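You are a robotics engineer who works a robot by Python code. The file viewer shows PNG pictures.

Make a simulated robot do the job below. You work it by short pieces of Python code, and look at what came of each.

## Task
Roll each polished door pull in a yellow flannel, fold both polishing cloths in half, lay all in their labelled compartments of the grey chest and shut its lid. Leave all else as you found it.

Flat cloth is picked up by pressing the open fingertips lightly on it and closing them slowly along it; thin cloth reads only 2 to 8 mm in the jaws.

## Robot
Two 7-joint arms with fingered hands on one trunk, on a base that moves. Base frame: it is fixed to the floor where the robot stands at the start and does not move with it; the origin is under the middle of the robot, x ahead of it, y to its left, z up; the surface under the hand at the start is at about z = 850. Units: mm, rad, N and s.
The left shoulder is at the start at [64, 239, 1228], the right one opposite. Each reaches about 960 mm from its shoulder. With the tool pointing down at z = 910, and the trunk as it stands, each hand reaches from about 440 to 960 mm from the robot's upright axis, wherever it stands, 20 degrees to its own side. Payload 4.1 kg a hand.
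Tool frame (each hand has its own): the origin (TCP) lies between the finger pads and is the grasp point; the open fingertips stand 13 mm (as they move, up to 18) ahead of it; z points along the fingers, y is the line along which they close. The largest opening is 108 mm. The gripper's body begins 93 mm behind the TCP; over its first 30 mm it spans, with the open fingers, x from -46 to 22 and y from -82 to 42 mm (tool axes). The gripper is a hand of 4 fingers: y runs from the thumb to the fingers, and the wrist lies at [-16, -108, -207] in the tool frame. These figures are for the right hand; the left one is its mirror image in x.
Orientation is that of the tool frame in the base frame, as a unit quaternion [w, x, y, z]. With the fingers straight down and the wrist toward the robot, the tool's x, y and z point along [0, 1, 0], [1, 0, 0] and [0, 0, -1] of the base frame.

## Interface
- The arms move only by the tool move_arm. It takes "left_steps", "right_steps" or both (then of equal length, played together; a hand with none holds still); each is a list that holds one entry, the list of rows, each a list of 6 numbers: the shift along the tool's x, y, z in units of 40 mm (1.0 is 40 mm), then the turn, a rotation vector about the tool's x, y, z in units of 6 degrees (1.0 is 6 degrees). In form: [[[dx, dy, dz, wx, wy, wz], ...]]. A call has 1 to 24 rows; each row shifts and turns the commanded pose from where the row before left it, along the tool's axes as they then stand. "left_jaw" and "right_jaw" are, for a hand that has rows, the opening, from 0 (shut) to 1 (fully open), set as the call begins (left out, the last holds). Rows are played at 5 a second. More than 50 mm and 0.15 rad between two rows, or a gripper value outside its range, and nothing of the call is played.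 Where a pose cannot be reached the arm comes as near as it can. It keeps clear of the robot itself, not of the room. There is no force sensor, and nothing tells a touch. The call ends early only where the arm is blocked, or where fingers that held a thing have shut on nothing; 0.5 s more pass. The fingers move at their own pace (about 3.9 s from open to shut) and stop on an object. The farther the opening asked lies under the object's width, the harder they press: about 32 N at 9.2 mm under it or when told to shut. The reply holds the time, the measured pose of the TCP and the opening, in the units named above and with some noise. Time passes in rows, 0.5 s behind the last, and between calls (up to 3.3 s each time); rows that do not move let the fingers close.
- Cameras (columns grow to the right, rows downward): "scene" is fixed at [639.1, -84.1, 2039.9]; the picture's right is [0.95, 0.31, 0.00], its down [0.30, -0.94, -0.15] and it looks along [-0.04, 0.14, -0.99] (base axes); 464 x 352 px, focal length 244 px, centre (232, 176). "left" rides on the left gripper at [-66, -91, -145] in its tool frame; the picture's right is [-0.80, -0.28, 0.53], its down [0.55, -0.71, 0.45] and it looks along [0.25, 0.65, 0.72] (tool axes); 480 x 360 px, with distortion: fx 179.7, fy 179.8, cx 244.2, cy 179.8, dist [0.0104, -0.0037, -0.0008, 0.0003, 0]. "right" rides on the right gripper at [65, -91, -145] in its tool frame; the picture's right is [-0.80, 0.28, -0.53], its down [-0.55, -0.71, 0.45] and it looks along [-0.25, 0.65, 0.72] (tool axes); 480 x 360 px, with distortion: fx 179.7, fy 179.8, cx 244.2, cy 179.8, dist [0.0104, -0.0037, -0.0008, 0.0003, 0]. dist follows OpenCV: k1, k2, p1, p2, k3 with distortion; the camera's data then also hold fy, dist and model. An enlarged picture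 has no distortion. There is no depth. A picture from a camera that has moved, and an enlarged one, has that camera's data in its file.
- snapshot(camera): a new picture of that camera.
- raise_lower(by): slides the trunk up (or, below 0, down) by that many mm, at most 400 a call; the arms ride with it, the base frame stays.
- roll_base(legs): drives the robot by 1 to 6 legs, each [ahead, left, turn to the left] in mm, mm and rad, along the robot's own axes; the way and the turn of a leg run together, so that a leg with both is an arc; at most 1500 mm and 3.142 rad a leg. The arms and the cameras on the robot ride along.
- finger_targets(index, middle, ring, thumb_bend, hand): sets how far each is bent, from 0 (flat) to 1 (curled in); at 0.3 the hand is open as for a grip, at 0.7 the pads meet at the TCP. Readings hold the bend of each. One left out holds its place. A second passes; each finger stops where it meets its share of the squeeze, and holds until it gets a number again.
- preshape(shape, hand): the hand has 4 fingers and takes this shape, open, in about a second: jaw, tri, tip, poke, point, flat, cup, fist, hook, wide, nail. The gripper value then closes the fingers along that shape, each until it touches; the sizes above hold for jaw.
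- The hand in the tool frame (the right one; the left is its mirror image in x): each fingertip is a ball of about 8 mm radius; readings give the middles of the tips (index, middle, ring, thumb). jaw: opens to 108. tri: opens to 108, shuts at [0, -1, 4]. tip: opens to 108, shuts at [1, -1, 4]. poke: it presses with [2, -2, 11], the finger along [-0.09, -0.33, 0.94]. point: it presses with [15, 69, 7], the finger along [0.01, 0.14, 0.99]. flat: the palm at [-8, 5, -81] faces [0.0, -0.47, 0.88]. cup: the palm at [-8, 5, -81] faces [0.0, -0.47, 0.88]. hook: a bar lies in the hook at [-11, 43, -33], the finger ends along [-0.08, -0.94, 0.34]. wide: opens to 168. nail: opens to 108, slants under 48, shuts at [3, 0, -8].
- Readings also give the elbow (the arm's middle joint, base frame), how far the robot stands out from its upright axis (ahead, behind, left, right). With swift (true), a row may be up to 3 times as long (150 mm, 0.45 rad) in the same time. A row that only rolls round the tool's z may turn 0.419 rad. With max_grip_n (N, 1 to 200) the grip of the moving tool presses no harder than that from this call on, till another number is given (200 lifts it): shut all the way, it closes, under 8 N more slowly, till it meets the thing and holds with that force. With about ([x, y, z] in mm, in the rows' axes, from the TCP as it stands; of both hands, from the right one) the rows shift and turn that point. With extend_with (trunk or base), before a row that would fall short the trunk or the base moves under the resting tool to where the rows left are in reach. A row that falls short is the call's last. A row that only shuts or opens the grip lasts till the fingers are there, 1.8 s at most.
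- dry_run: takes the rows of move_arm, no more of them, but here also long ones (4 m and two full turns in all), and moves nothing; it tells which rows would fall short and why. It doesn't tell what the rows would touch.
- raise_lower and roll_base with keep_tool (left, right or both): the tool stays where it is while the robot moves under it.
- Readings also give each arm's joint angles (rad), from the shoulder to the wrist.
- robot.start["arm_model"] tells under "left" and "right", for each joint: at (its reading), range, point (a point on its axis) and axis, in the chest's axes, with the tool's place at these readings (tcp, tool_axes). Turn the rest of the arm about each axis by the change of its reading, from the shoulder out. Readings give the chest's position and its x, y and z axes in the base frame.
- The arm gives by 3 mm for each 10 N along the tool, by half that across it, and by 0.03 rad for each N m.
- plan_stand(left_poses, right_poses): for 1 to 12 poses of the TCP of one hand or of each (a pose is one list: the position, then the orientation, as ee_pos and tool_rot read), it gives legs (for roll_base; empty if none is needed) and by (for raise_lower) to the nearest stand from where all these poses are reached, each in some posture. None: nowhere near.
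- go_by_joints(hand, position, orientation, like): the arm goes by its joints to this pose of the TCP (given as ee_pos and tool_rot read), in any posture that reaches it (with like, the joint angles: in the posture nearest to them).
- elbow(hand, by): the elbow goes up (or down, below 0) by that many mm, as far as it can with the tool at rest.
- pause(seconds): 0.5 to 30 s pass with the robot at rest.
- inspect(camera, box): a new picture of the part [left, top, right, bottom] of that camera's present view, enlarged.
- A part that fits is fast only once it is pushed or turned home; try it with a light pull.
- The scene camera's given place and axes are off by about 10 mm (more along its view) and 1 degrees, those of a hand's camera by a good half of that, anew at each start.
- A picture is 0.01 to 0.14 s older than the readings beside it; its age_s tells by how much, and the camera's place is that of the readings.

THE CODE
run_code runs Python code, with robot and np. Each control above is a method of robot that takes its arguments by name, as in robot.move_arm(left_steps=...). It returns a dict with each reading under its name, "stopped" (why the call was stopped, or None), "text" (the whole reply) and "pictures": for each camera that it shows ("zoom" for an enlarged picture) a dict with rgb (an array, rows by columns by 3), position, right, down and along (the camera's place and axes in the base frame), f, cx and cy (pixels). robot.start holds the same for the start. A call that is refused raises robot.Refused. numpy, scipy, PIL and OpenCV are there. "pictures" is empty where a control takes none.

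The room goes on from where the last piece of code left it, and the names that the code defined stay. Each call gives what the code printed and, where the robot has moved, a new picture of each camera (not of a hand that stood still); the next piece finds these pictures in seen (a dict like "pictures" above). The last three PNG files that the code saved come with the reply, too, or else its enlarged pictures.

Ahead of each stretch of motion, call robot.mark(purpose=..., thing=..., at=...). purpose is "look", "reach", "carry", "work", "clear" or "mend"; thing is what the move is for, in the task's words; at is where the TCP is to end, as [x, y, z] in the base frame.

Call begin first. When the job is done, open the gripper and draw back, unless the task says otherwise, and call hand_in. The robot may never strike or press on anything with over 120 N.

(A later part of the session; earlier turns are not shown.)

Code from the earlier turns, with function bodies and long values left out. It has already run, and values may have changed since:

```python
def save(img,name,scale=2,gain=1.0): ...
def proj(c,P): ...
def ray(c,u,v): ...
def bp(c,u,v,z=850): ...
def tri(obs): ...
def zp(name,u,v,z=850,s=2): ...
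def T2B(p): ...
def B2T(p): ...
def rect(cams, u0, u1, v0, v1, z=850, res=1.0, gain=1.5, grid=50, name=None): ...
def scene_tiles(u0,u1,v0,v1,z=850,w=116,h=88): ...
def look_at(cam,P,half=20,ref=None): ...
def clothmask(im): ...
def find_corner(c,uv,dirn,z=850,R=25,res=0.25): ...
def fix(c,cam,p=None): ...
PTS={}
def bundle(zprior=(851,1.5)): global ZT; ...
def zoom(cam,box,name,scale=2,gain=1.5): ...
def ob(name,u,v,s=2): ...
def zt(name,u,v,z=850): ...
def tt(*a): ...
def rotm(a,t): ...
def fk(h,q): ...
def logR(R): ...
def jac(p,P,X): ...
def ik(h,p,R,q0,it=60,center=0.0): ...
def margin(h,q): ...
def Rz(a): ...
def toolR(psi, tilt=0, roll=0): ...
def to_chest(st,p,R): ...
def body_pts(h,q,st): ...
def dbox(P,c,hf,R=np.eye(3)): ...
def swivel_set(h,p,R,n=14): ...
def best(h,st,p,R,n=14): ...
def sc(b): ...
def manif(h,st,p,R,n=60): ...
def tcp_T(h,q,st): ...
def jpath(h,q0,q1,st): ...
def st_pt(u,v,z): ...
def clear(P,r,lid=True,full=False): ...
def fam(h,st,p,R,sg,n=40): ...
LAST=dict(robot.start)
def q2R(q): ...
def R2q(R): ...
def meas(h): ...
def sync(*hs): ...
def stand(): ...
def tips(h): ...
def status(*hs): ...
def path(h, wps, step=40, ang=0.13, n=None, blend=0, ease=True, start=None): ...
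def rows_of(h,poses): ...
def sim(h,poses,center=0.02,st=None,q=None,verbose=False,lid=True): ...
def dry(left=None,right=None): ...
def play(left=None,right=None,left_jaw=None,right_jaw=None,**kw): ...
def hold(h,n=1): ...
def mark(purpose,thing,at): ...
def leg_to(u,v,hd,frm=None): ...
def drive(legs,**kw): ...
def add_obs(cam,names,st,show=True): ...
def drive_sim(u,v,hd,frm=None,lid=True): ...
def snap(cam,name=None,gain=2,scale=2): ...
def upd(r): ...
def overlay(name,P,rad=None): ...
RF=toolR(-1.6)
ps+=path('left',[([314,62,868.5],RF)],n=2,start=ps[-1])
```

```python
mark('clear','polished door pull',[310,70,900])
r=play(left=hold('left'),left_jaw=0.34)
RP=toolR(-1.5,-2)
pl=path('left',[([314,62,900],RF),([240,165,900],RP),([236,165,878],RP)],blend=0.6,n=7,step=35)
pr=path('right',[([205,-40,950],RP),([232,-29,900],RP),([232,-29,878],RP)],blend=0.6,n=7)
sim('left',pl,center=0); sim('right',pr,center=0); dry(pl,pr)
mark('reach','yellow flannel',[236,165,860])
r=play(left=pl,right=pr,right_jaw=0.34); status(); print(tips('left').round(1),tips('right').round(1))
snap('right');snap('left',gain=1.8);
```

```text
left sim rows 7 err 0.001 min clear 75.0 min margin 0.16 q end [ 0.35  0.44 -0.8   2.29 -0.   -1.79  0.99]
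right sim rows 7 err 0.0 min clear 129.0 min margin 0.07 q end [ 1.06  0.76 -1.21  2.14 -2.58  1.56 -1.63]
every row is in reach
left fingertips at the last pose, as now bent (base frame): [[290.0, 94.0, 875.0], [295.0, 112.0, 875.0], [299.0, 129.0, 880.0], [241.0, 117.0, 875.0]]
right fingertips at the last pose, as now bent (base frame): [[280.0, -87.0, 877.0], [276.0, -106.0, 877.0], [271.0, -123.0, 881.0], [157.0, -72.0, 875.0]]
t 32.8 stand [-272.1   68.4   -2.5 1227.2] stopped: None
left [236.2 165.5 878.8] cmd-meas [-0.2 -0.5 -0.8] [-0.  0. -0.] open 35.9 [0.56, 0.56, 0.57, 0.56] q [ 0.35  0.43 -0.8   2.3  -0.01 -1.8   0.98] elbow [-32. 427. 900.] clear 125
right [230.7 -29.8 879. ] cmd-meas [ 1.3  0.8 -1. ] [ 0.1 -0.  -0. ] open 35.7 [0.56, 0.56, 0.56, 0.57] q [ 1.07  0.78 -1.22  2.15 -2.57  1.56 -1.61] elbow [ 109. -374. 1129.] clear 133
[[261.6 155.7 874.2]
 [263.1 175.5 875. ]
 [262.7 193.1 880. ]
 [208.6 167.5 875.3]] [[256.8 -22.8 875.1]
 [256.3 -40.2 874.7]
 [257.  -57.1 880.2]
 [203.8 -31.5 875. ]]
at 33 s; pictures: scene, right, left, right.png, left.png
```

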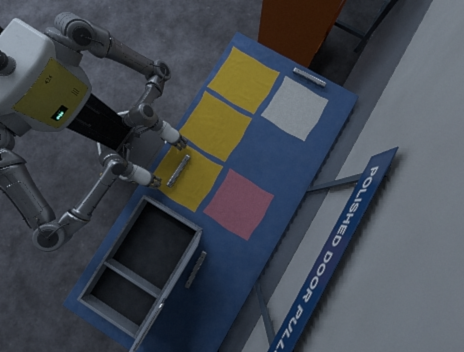

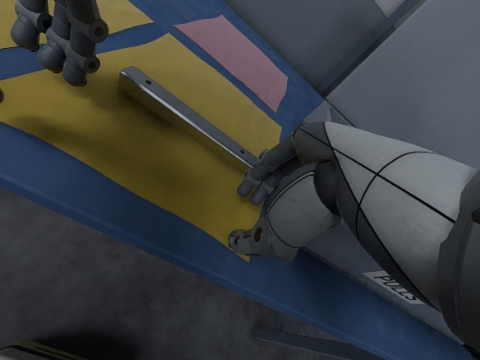

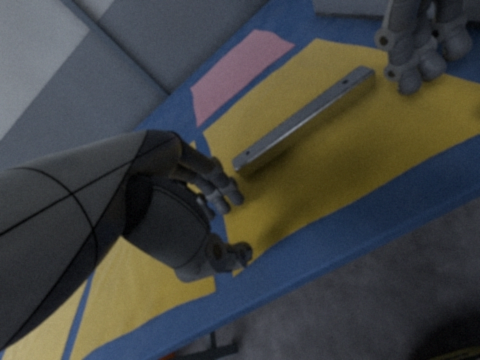

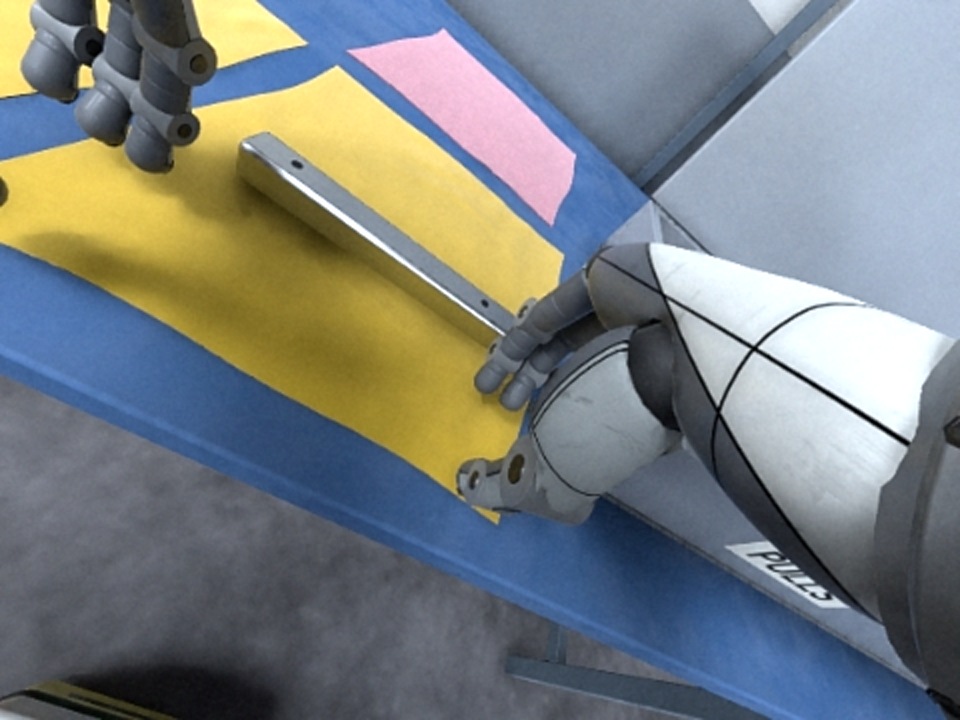

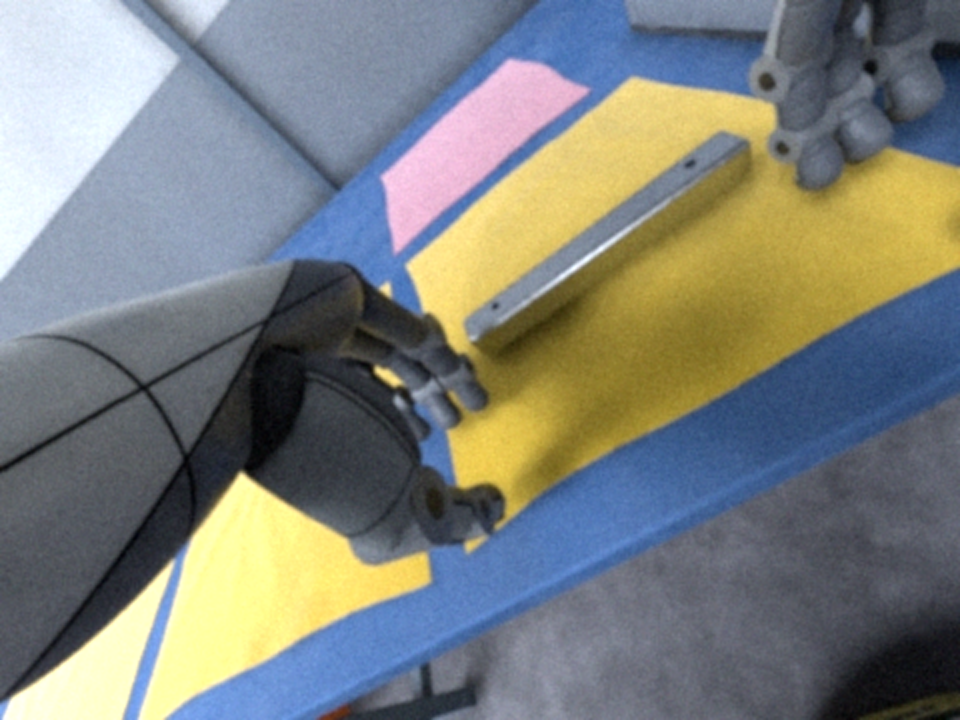

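```python
print('holes',tt(('right',296,163),('left',495,306)),tt(('right',485,302),('left',691,163)))
print('R edge',[zt('right',*p,851.5) for p in [(498,522),(455,497),(300,405),(150,312),(10,246)]])
print('L edge',[zt('left',*p,851.5) for p in [(467,552),(510,520),(600,460),(800,350),(950,272)]])
def mapimg(u0,u1,v0,v1,name,res=0.5,z=851,grid=20,gain=1.5):
    w=78;h=59
    cams=[fix(c,'scene') for c in scene_tiles(u0,u1,v0,v1,w=w,h=h)]
    return rect(cams,u0,u1,v0,v1,z=z,res=res,grid=grid,name=name,gain=gain)
mapimg(160,520,-120,260,'m');
```

```text
holes (array([312.7, 123.5, 877.6]), array([0.1, 0.1])) (array([308.9,  -2.6, 877.9]), array([0.3, 0.3]))
R edge [array([200.3, -61.7, 851.5]), array([201.7, -34.1, 851.5]), array([207. ,  51.2, 851.5]), array([212.7, 118.4, 851.5]), array([209.7, 164.1, 851.5])]
L edge [array([204.9, 198.9, 851.5]), array([207.7, 171.5, 851.5]), array([210.4, 119.5, 851.5]), array([207.5,  29.5, 851.5]), array([204.4, -22.2, 851.5])]
at 33 s; pictures: m.png
```

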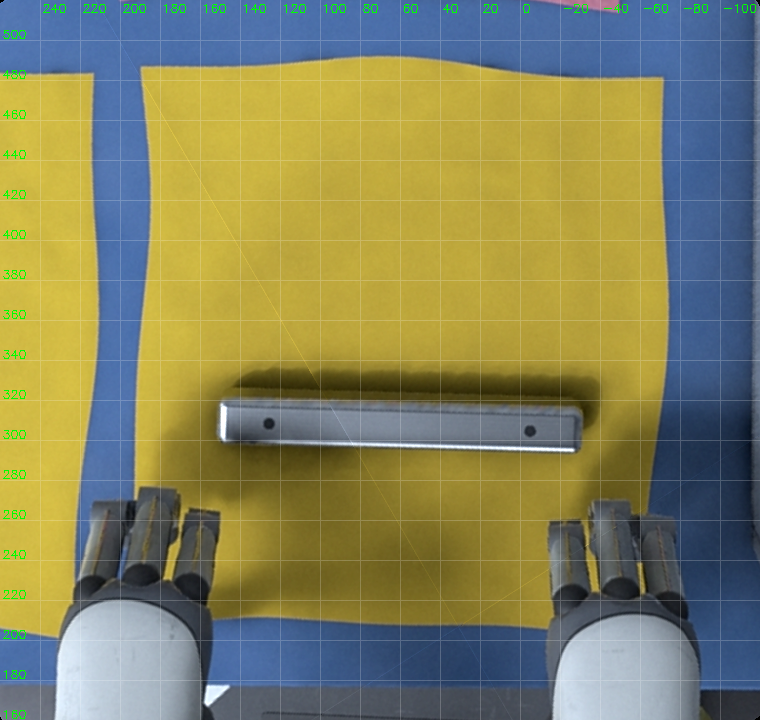

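```python
pl=path('left',[([241,162,868],RP),([241,162,860.5],RP)],n=3)
pr=path('right',[([237,-26,868],RP),([237,-26,860.5],RP)],n=3)
r=play(left=pl,right=pr); status(); print(tips('left').round(1),tips('right').round(1))
zoom('right',[0,0,320,300],'r2',gain=2);
```

```text
t 33.8 stand [-273.3   68.2   -2.5 1227.5] stopped: None
left [240.3 162.3 863.3] cmd-meas [ 0.7 -0.3 -2.8] [-0.  0. -0.] open 36.1 [0.56, 0.56, 0.57, 0.56] q [ 0.34  0.43 -0.81  2.25 -0.03 -1.74  0.99] elbow [-37. 426. 898.] clear 125
right [235.1 -26.9 863.9] cmd-meas [ 1.9  0.9 -3.4] [ 0.1 -0.2 -0. ] open 36.3 [0.56, 0.56, 0.56, 0.56] q [ 1.05  0.76 -1.24  2.11 -2.6   1.53 -1.62] elbow [ 109. -370. 1121.] clear 121
[[265.8 152.5 858.7]
 [267.2 172.4 859.5]
 [266.8 190.  864.5]
 [214.7 164.8 860. ]] [[261.3 -20.  859.9]
 [260.7 -37.4 859.5]
 [261.5 -54.3 865. ]
 [209.  -28.3 860.1]]
at 34 s; pictures: scene, right, left, r2.png
```

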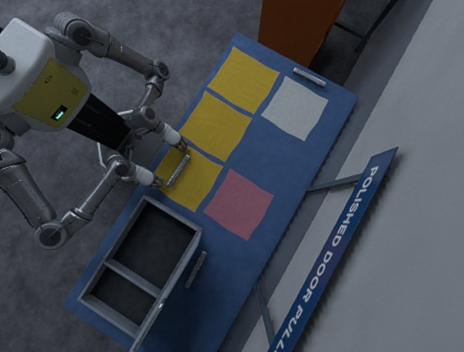

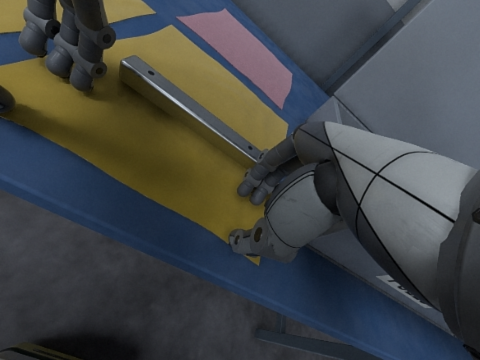

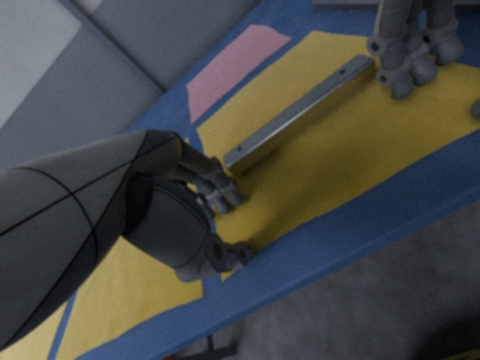

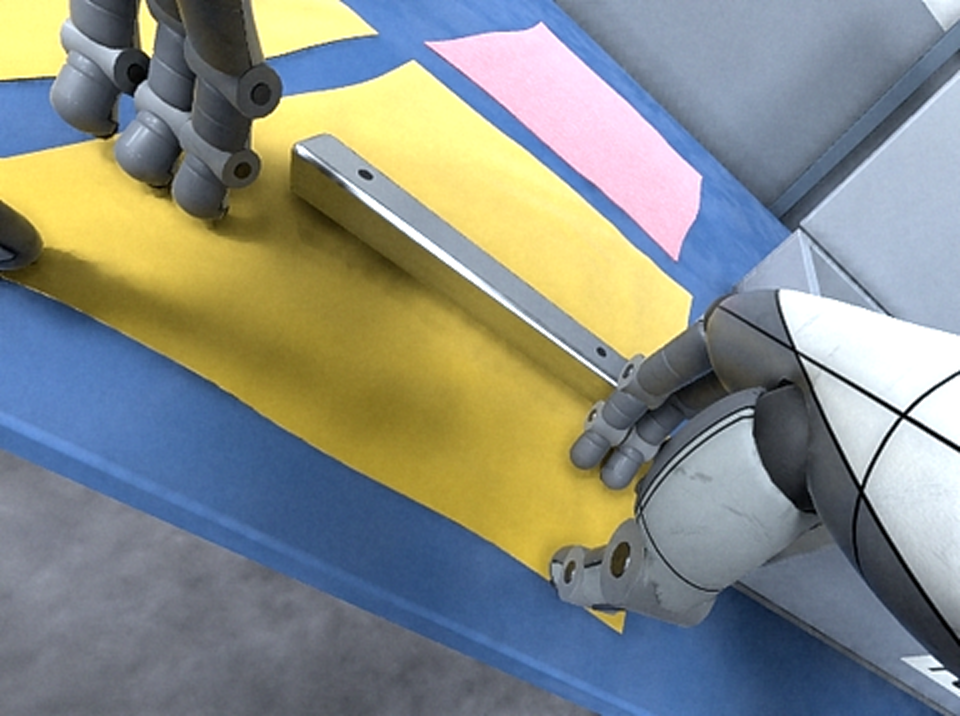

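```python
mark('work','yellow flannel',[256,162,860.5])
pl=path('left',[([256,161.6,860.5],RP)],n=9,ease=False)
pr=path('right',[([252,-26.4,860.5],RP)],n=9,ease=False)
r=play(left=pl,right=pr,left_jaw=0,right_jaw=0,max_grip_n=7); status(); print(tips('left').round(1),tips('right').round(1))
zoom('right',[0,0,320,300],'r2',gain=2);
```

```text
t 36.1 stand [-274.2   68.3   -2.5 1227.2] stopped: None
left [255.9 162.4 863.7] cmd-meas [ 0.1 -0.8 -3.2] [-0.  0. -0.] open 0.0 [0.7, 0.72, 0.72, 0.7] q [ 0.36  0.42 -0.79  2.21 -0.   -1.72  0.98] elbow [-28. 424. 901.] clear 117
right [250.2 -26.6 864.5] cmd-meas [ 1.8  0.2 -4. ] [ 0.  -0.1 -0. ] open 0.0 [0.7, 0.71, 0.72, 0.7] q [ 1.06  0.76 -1.23  2.07 -2.58  1.5  -1.65] elbow [ 111. -369. 1124.] clear 112
[[257.  155.1 859.5]
 [255.6 172.1 859. ]
 [256.8 190.4 863.7]
 [248.5 161.2 859.2]] [[253.1 -17.2 859.8]
 [253.1 -35.2 859.6]
 [250.5 -53.2 864.8]
 [240.6 -24.2 860.7]]
at 36 s; pictures: scene, right, left, r2.png
```

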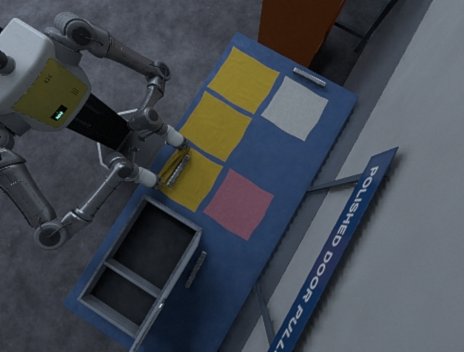

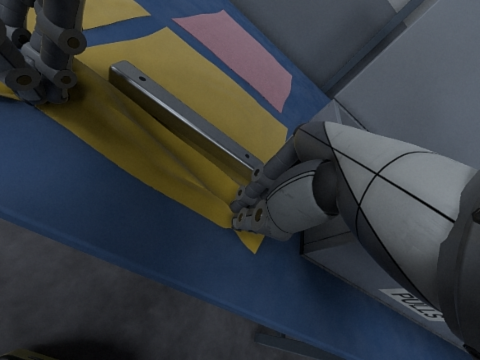

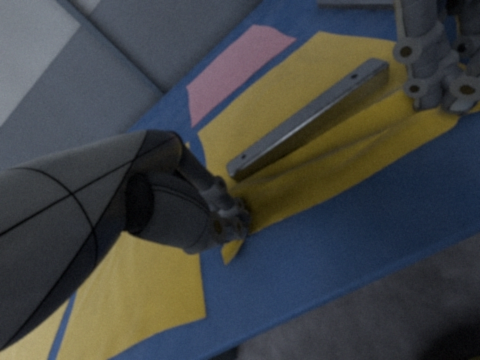

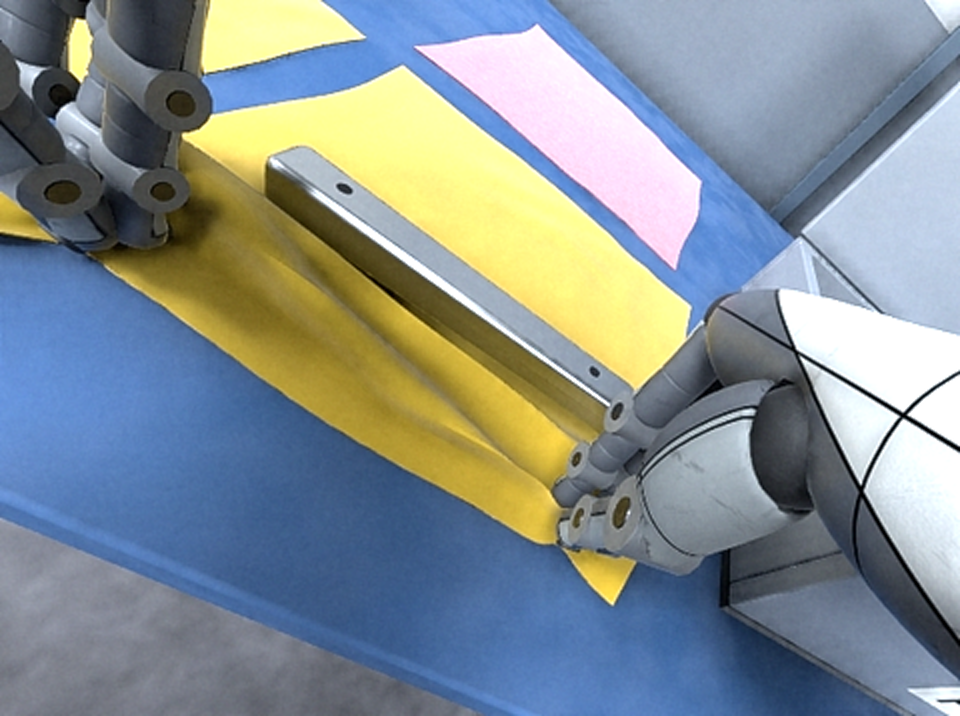

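```python
zoom('right',[0,40,130,140],'r2',gain=2.5)
zoom('right',[200,170,300,260],'r3',gain=2.5)
mapimg(160,520,-120,260,'m');
```

```text
at 36 s; pictures: r2.png, r3.png, m.png
```

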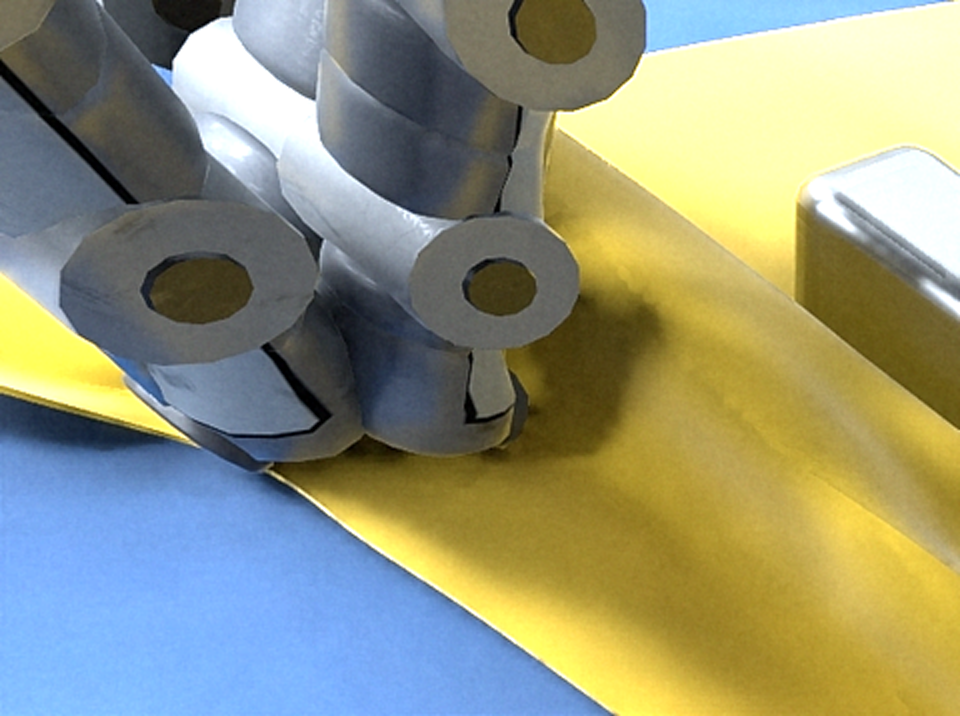

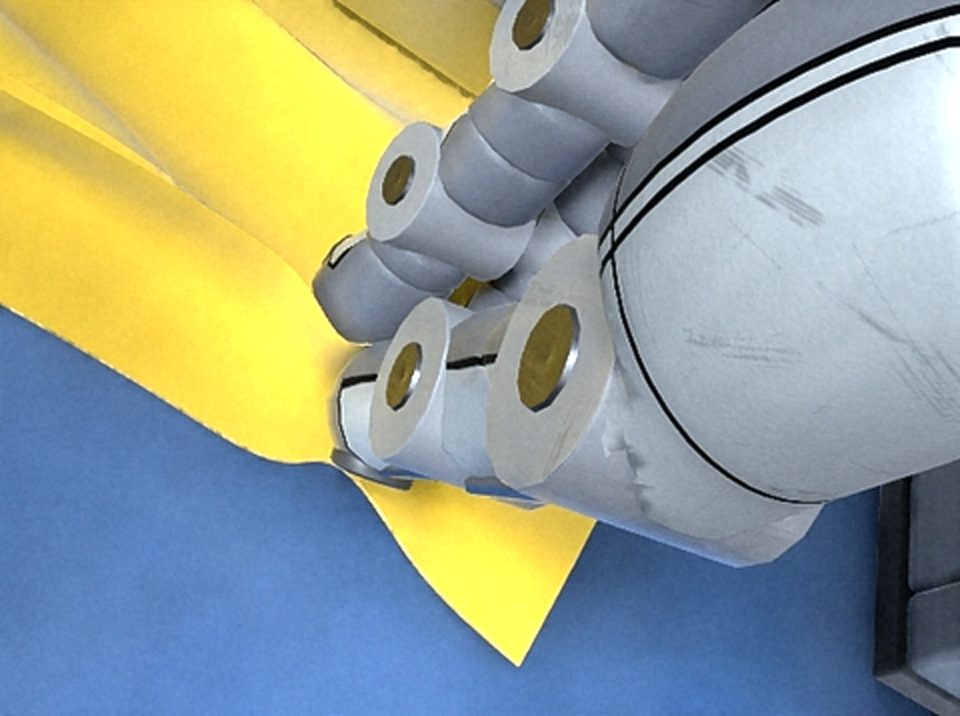

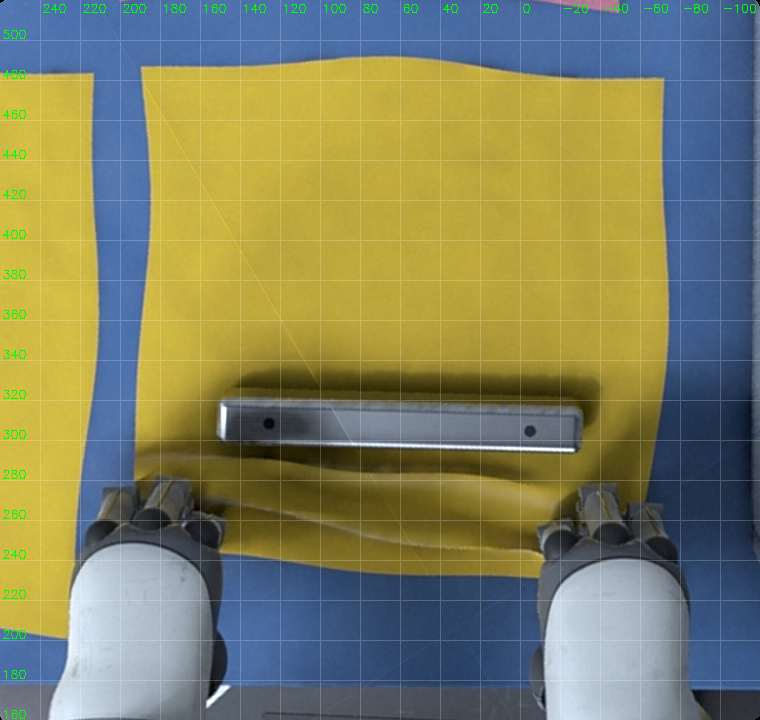

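```python
mark('mend','yellow flannel',[241,162,860])
RQ=toolR(-1.5,2.5)
pl=path('left',[([241,162,860.5],RP)],n=7,ease=False); pr=path('right',[([237,-26,860.5],RP)],n=7,ease=False)
pl+=path('left',[([241,162,860],RQ)],n=1,start=pl[-1]); pr+=path('right',[([237,-26,860],RQ)],n=1,start=pr[-1])
r=play(left=pl,right=pr,left_jaw=0.36,right_jaw=0.36); status(); print(tips('left').round(1),tips('right').round(1),LAST['left_fingertips'],LAST['right_fingertips'])
zoom('right',[0,20,130,140],'r2',gain=2.5)
mapimg(160,520,-120,260,'m');
```

```text
t 38.3 stand [-273.    68.3   -2.5 1226.8] stopped: None
left [241.7 162.3 863.5] cmd-meas [-0.7 -0.3 -3.5] [ 0.   0.3 -0. ] open 38.2 [0.57, 0.56, 0.56, 0.55] q [ 0.37  0.41 -0.78  2.24  0.06 -1.8   0.98] elbow [-25. 421. 901.] clear 116
right [236.9 -26.9 863.8] cmd-meas [ 0.1  0.9 -3.8] [-0.   0.4  0.1] open 42.4 [0.56, 0.57, 0.56, 0.53] q [ 1.06  0.76 -1.21  2.07 -2.51  1.51 -1.67] elbow [ 109. -370. 1122.] clear 116
[[267.  152.9 857.8]
 [267.8 172.4 858.3]
 [270.9 190.1 860.5]
 [210.8 165.8 860.1]] [[264.7 -20.1 858.6]
 [262.3 -37.7 858.2]
 [262.7 -53.9 863.1]
 [203.1 -28.3 863. ]] [[-8.8, 25.8, 4.7], [10.7, 26.1, 4.2], [28.5, 28.6, 1.9], [2.7, -30.8, 4.6]] [[7.6, 27.8, 4.2], [-10.1, 25.9, 4.6], [-26.3, 26.6, -0.3], [-2.4, -33.7, 2.1]]
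at 38 s; pictures: scene, right, left, r2.png, m.png
```

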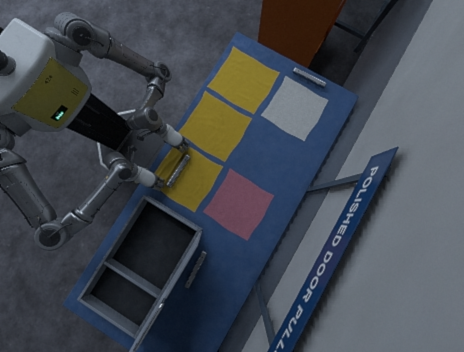

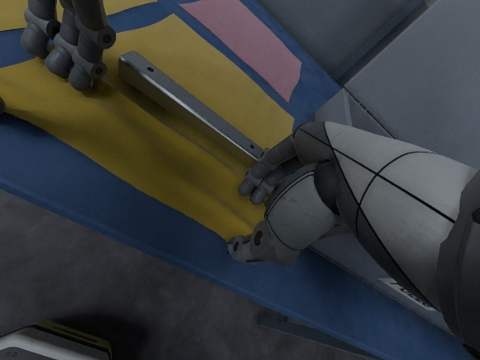

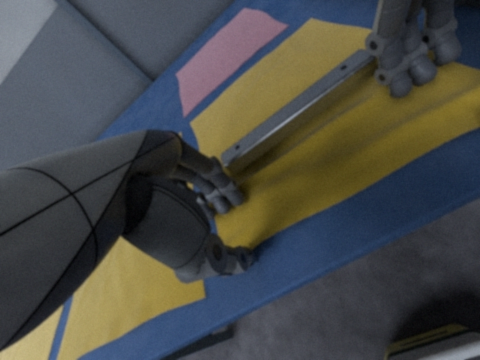

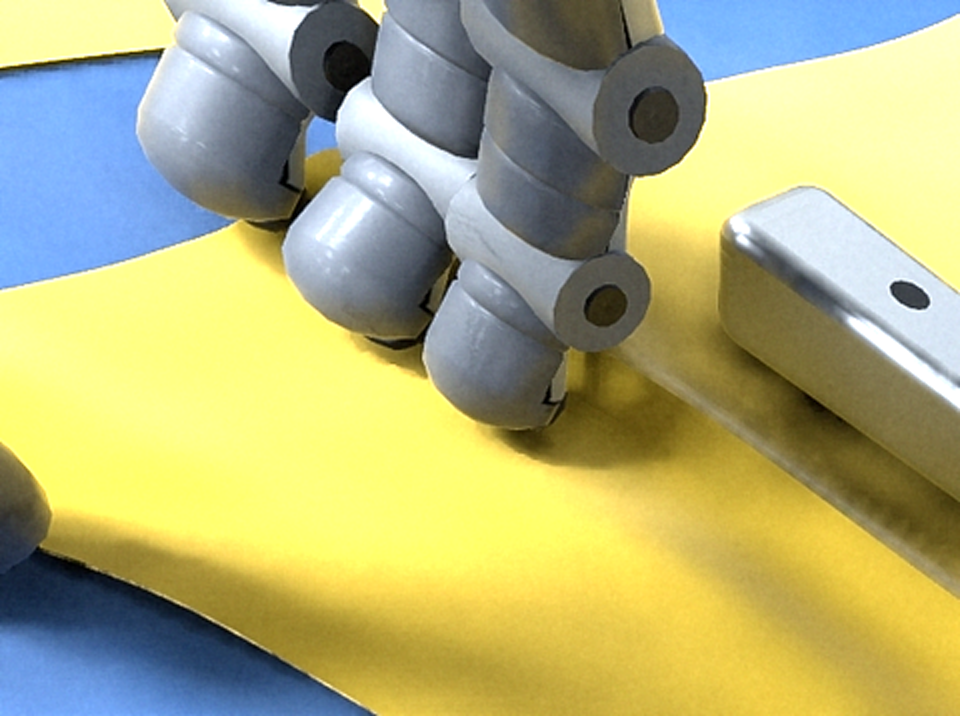

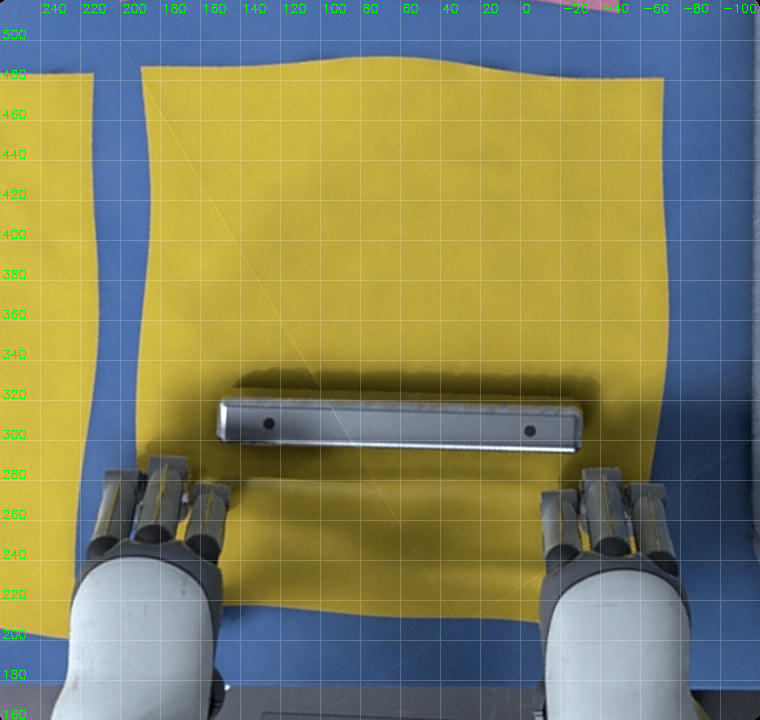

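```python
RQ=toolR(-1.5,1.2)
mark('work','yellow flannel',[251,162,859.5])
pl=path('left',[([243,162,859.3],RQ)],n=1); pr=path('right',[([240,-26,859.3],RQ)],n=1)
pl+=path('left',[([252,162,859.3],RQ)],n=7,ease=False,start=pl[-1]); pr+=path('right',[([249,-26,859.3],RQ)],n=7,ease=False,start=pr[-1])
r=play(left=pl,right=pr,left_jaw=0,right_jaw=0,max_grip_n=7); status(); print(tips('left').round(1),tips('right').round(1))
zoom('right',[0,20,130,140],'r2',gain=2.5)
zoom('right',[200,170,300,260],'r3',gain=2.5)
mapimg(160,520,-120,260,'m');
```

```text
t 40.4 stand [-273.7   68.3   -2.5 1226.8] stopped: None
left [252.1 162.  863.5] cmd-meas [-0.1  0.  -4.2] [ 0.2 -0.1  0.1] open 0.0 [0.7, 0.71, 0.72, 0.7] q [ 0.38  0.41 -0.77  2.21  0.06 -1.78  0.97] elbow [-21. 421. 903.] clear 112
right [248.7 -27.3 863.6] cmd-meas [ 0.3  1.3 -4.3] [ 0.2 -0.1  0.1] open 0.0 [0.69, 0.71, 0.71, 0.7] q [ 1.06  0.76 -1.21  2.04 -2.52  1.49 -1.68] elbow [ 111. -369. 1123.] clear 111
[[255.4 152.4 858.5]
 [254.  172.3 858. ]
 [253.9 190.  863.2]
 [243.2 161.9 858.8]] [[251.  -18.1 859.5]
 [251.2 -36.2 859.2]
 [248.7 -54.3 863.1]
 [238.5 -25.5 860.4]]
at 41 s; pictures: scene, right, left, r2.png, r3.png, m.png
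```

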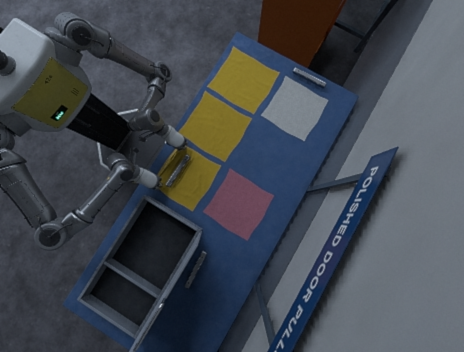

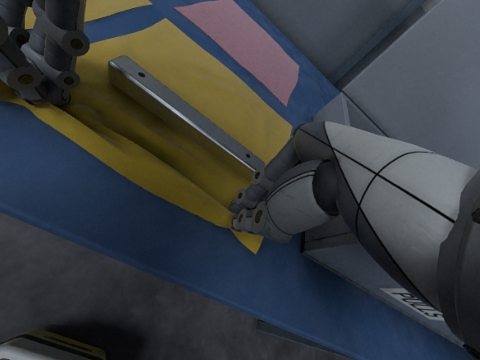

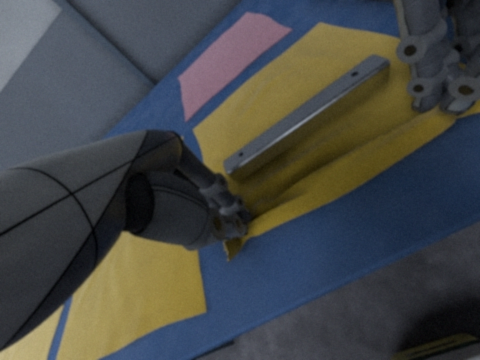

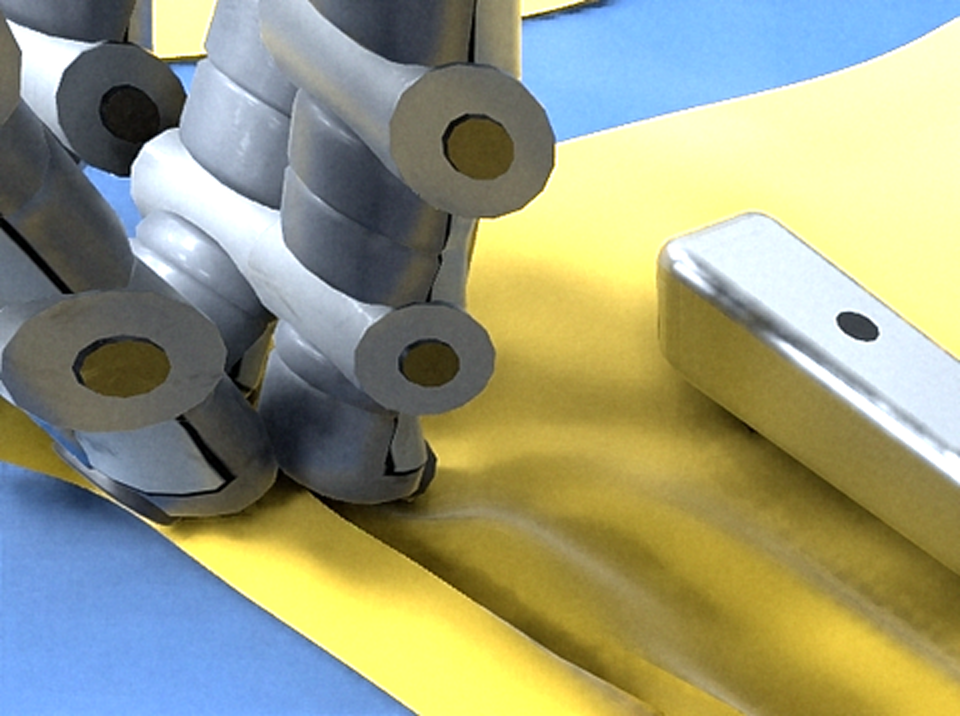

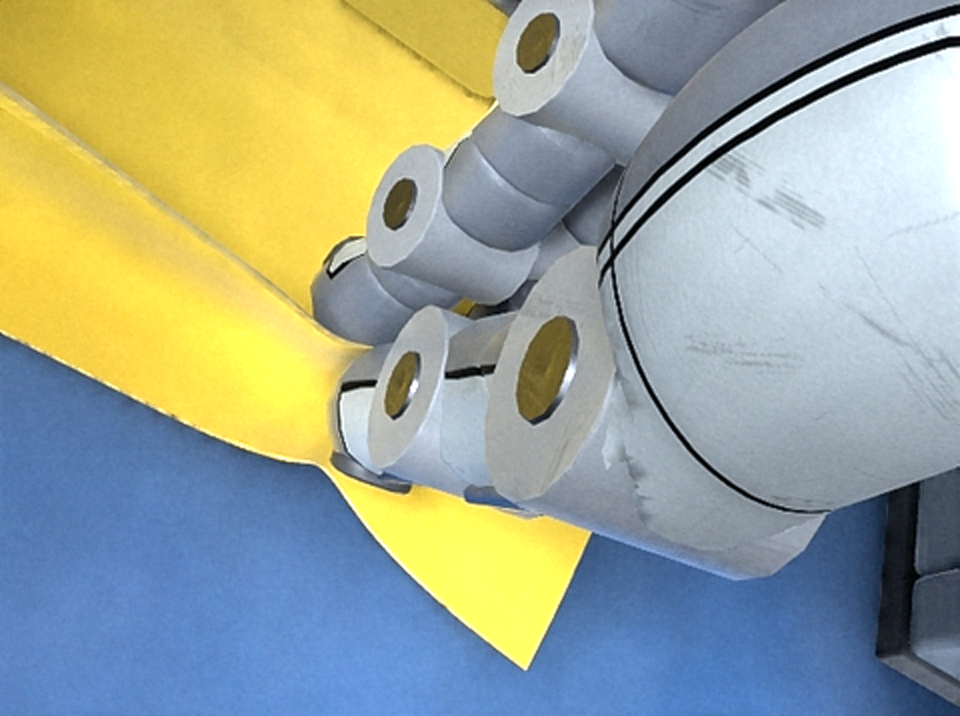

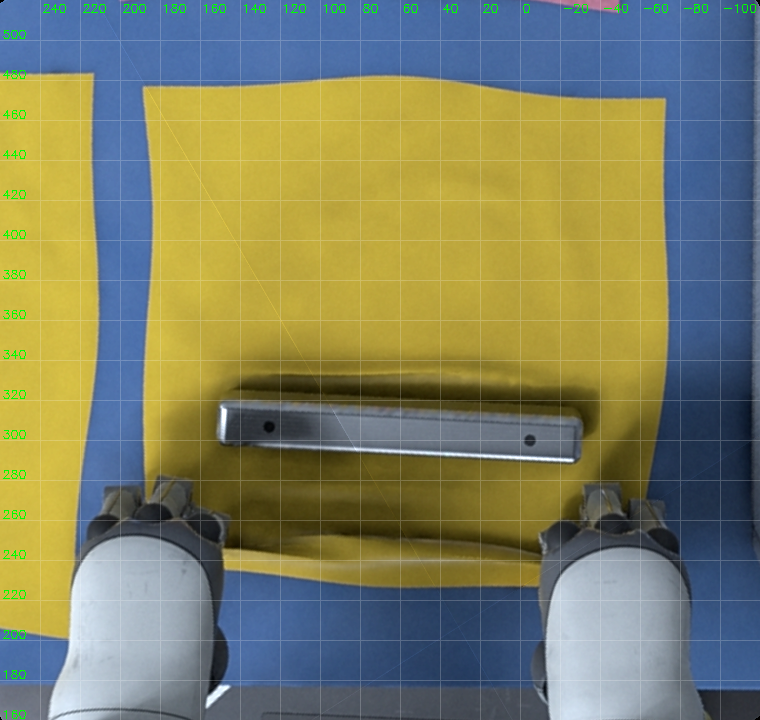

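```python
pl=hold('left')+path('left',[([256,162,885],RQ)],n=3,ease=False); pr=hold('right')+path('right',[([253,-26,885],RQ)],n=3,ease=False)
r=play(left=pl,right=pr,left_jaw=0,right_jaw=0,max_grip_n=15); status(); print(LAST['left_fingertips'],LAST['right_fingertips'])
zoom('right',[0,0,320,300],'r2',gain=2);
zoom('left',[160,0,480,300],'l2',gain=2);
```

```text
t 42.2 stand [-271.7   68.4   -2.5 1226.6] stopped: None
left [256.9 162.2 886. ] cmd-meas [-0.9 -0.2 -1. ] [ 0.2 -0.1 -0. ] open 0.0 [0.67, 0.72, 0.71, 0.7] q [ 0.41  0.4  -0.74  2.24  0.09 -1.84  0.96] elbow [ -7. 415. 908.] clear 107
right [252.2 -27.2 885.5] cmd-meas [ 0.8  1.2 -0.5] [ 0.2 -0.1  0.1] open 0.0 [0.7, 0.71, 0.72, 0.7] q [ 1.1   0.77 -1.19  2.05 -2.47  1.51 -1.69] elbow [ 116. -371. 1138.] clear 126
[[-10.7, 4.0, 5.0], [9.2, -2.1, 3.5], [27.9, 1.6, 0.2], [-2.7, -2.1, 2.7]] [[9.2, 3.3, 4.6], [-8.8, 2.9, 4.4], [-27.5, 0.0, 1.7], [0.9, -8.0, 3.7]]
at 43 s; pictures: scene, right, left, r2.png, l2.png
```

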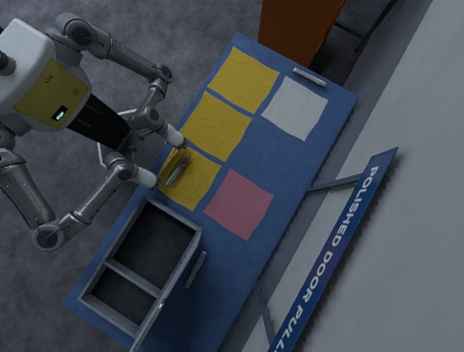

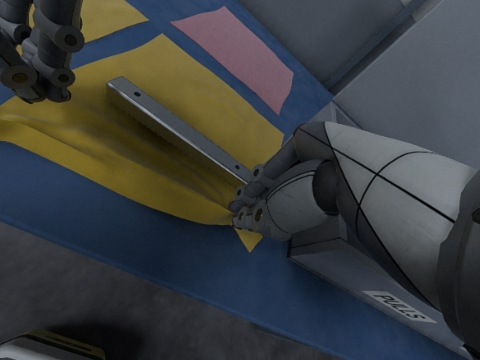

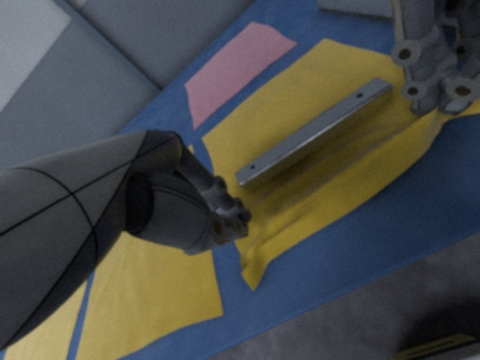

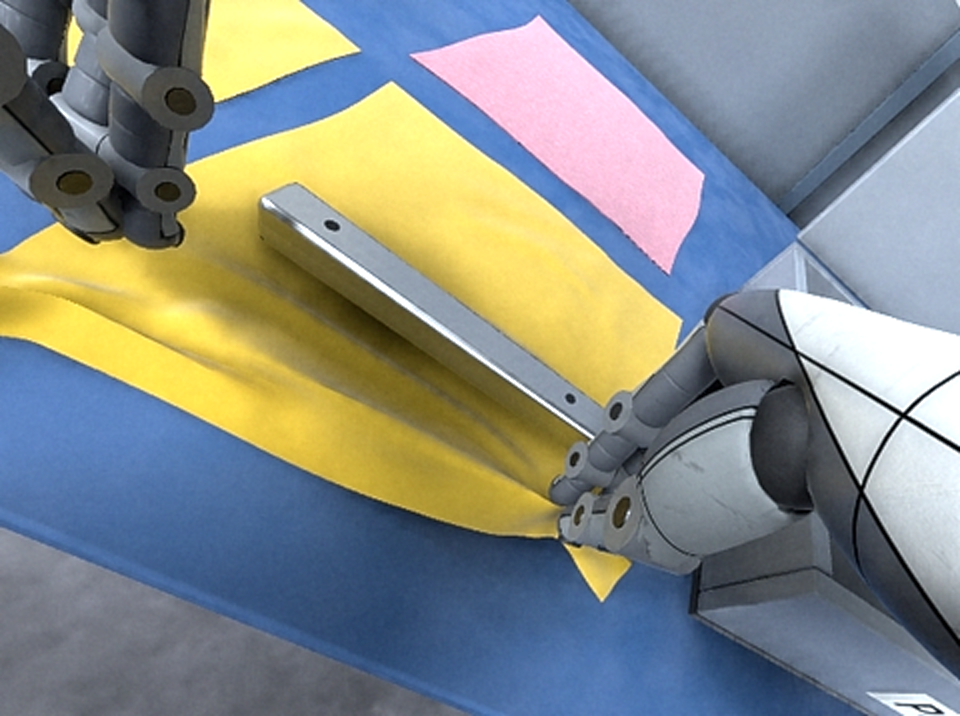

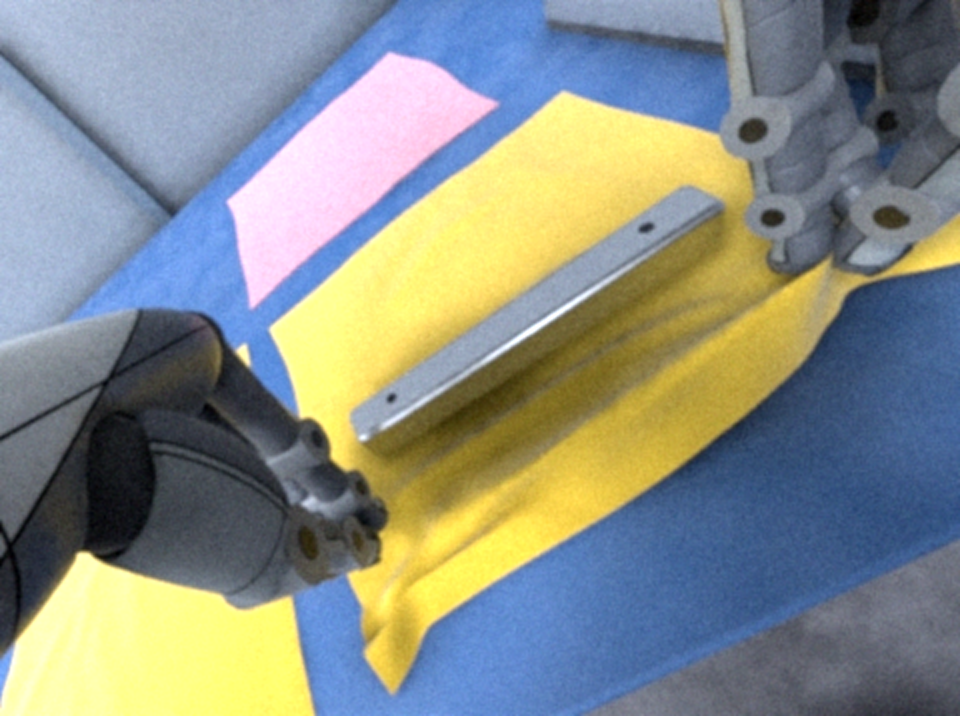

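```python
print([zt('l2',*p,852) for p in [(395,692),(428,628),(520,568),(365,655),(350,580)]])
mark('mend','yellow flannel',[255,160,859])
RQ2=toolR(-1.5,2.0)
e=zt('l2',428,628,852); ut=float(e[0])+8
print(ut)
pl=path('left',[([ut+33,160,880],RQ2)],n=4,ease=False)
r=play(left=pl,left_jaw=0.46)
r=play(left=path('left',[([ut+33,160,859],RQ2)],n=3)); status('left'); print(tips('left').round(1))
zoom('right',[0,40,150,170],'r1',gain=2.2)
r=play(left=path('left',[([ut+33+12,160,859],RQ2)],n=6,ease=False),left_jaw=0.14,max_grip_n=7); status('left'); print(tips('left').round(1))
zoom('right',[0,40,150,170],'r2',gain=2.2)
zoom('left',[190,170,300,280],'l2',gain=2.5);
```

```text
[array([206.7, 183.1, 852. ]), array([221.2, 160.1, 852. ]), array([223.5, 115.9, 852. ]), array([224.4, 191. , 852. ]), array([256.9, 187.1, 852. ])]
229.2
t 45.1 stand [-272.8   68.1   -2.5 1226.8] stopped: None
left [263.3 159.5 863.3] cmd-meas [-1.1  0.5 -4.3] [-0.1  0.6 -0. ] open 49.1 [0.52, 0.52, 0.52, 0.53] q [ 0.39  0.4  -0.76  2.18  0.07 -1.77  0.96] elbow [-15. 415. 904.] clear 105
[[295.5 149.6 858.1]
 [295.  167.9 857.9]
 [296.7 186.7 861.8]
 [230.3 162.9 860.9]]
t 47.2 stand [-272.4   68.1   -2.5 1226.7] stopped: None
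left [275.3 159.6 861.8] cmd-meas [-1.1  0.4 -2.8] [ 0.1  0.3 -0. ] open 16.6 [0.69, 0.66, 0.66, 0.64] q [ 0.41  0.4  -0.74  2.15  0.09 -1.75  0.95] elbow [ -9. 414. 907.] clear 99
[[287.3 151.  858.4]
 [289.8 169.  859. ]
 [289.1 187.1 859.9]
 [266.2 158.7 861.2]]
at 48 s; pictures: scene, left, r1.png, r2.png, l2.png
```

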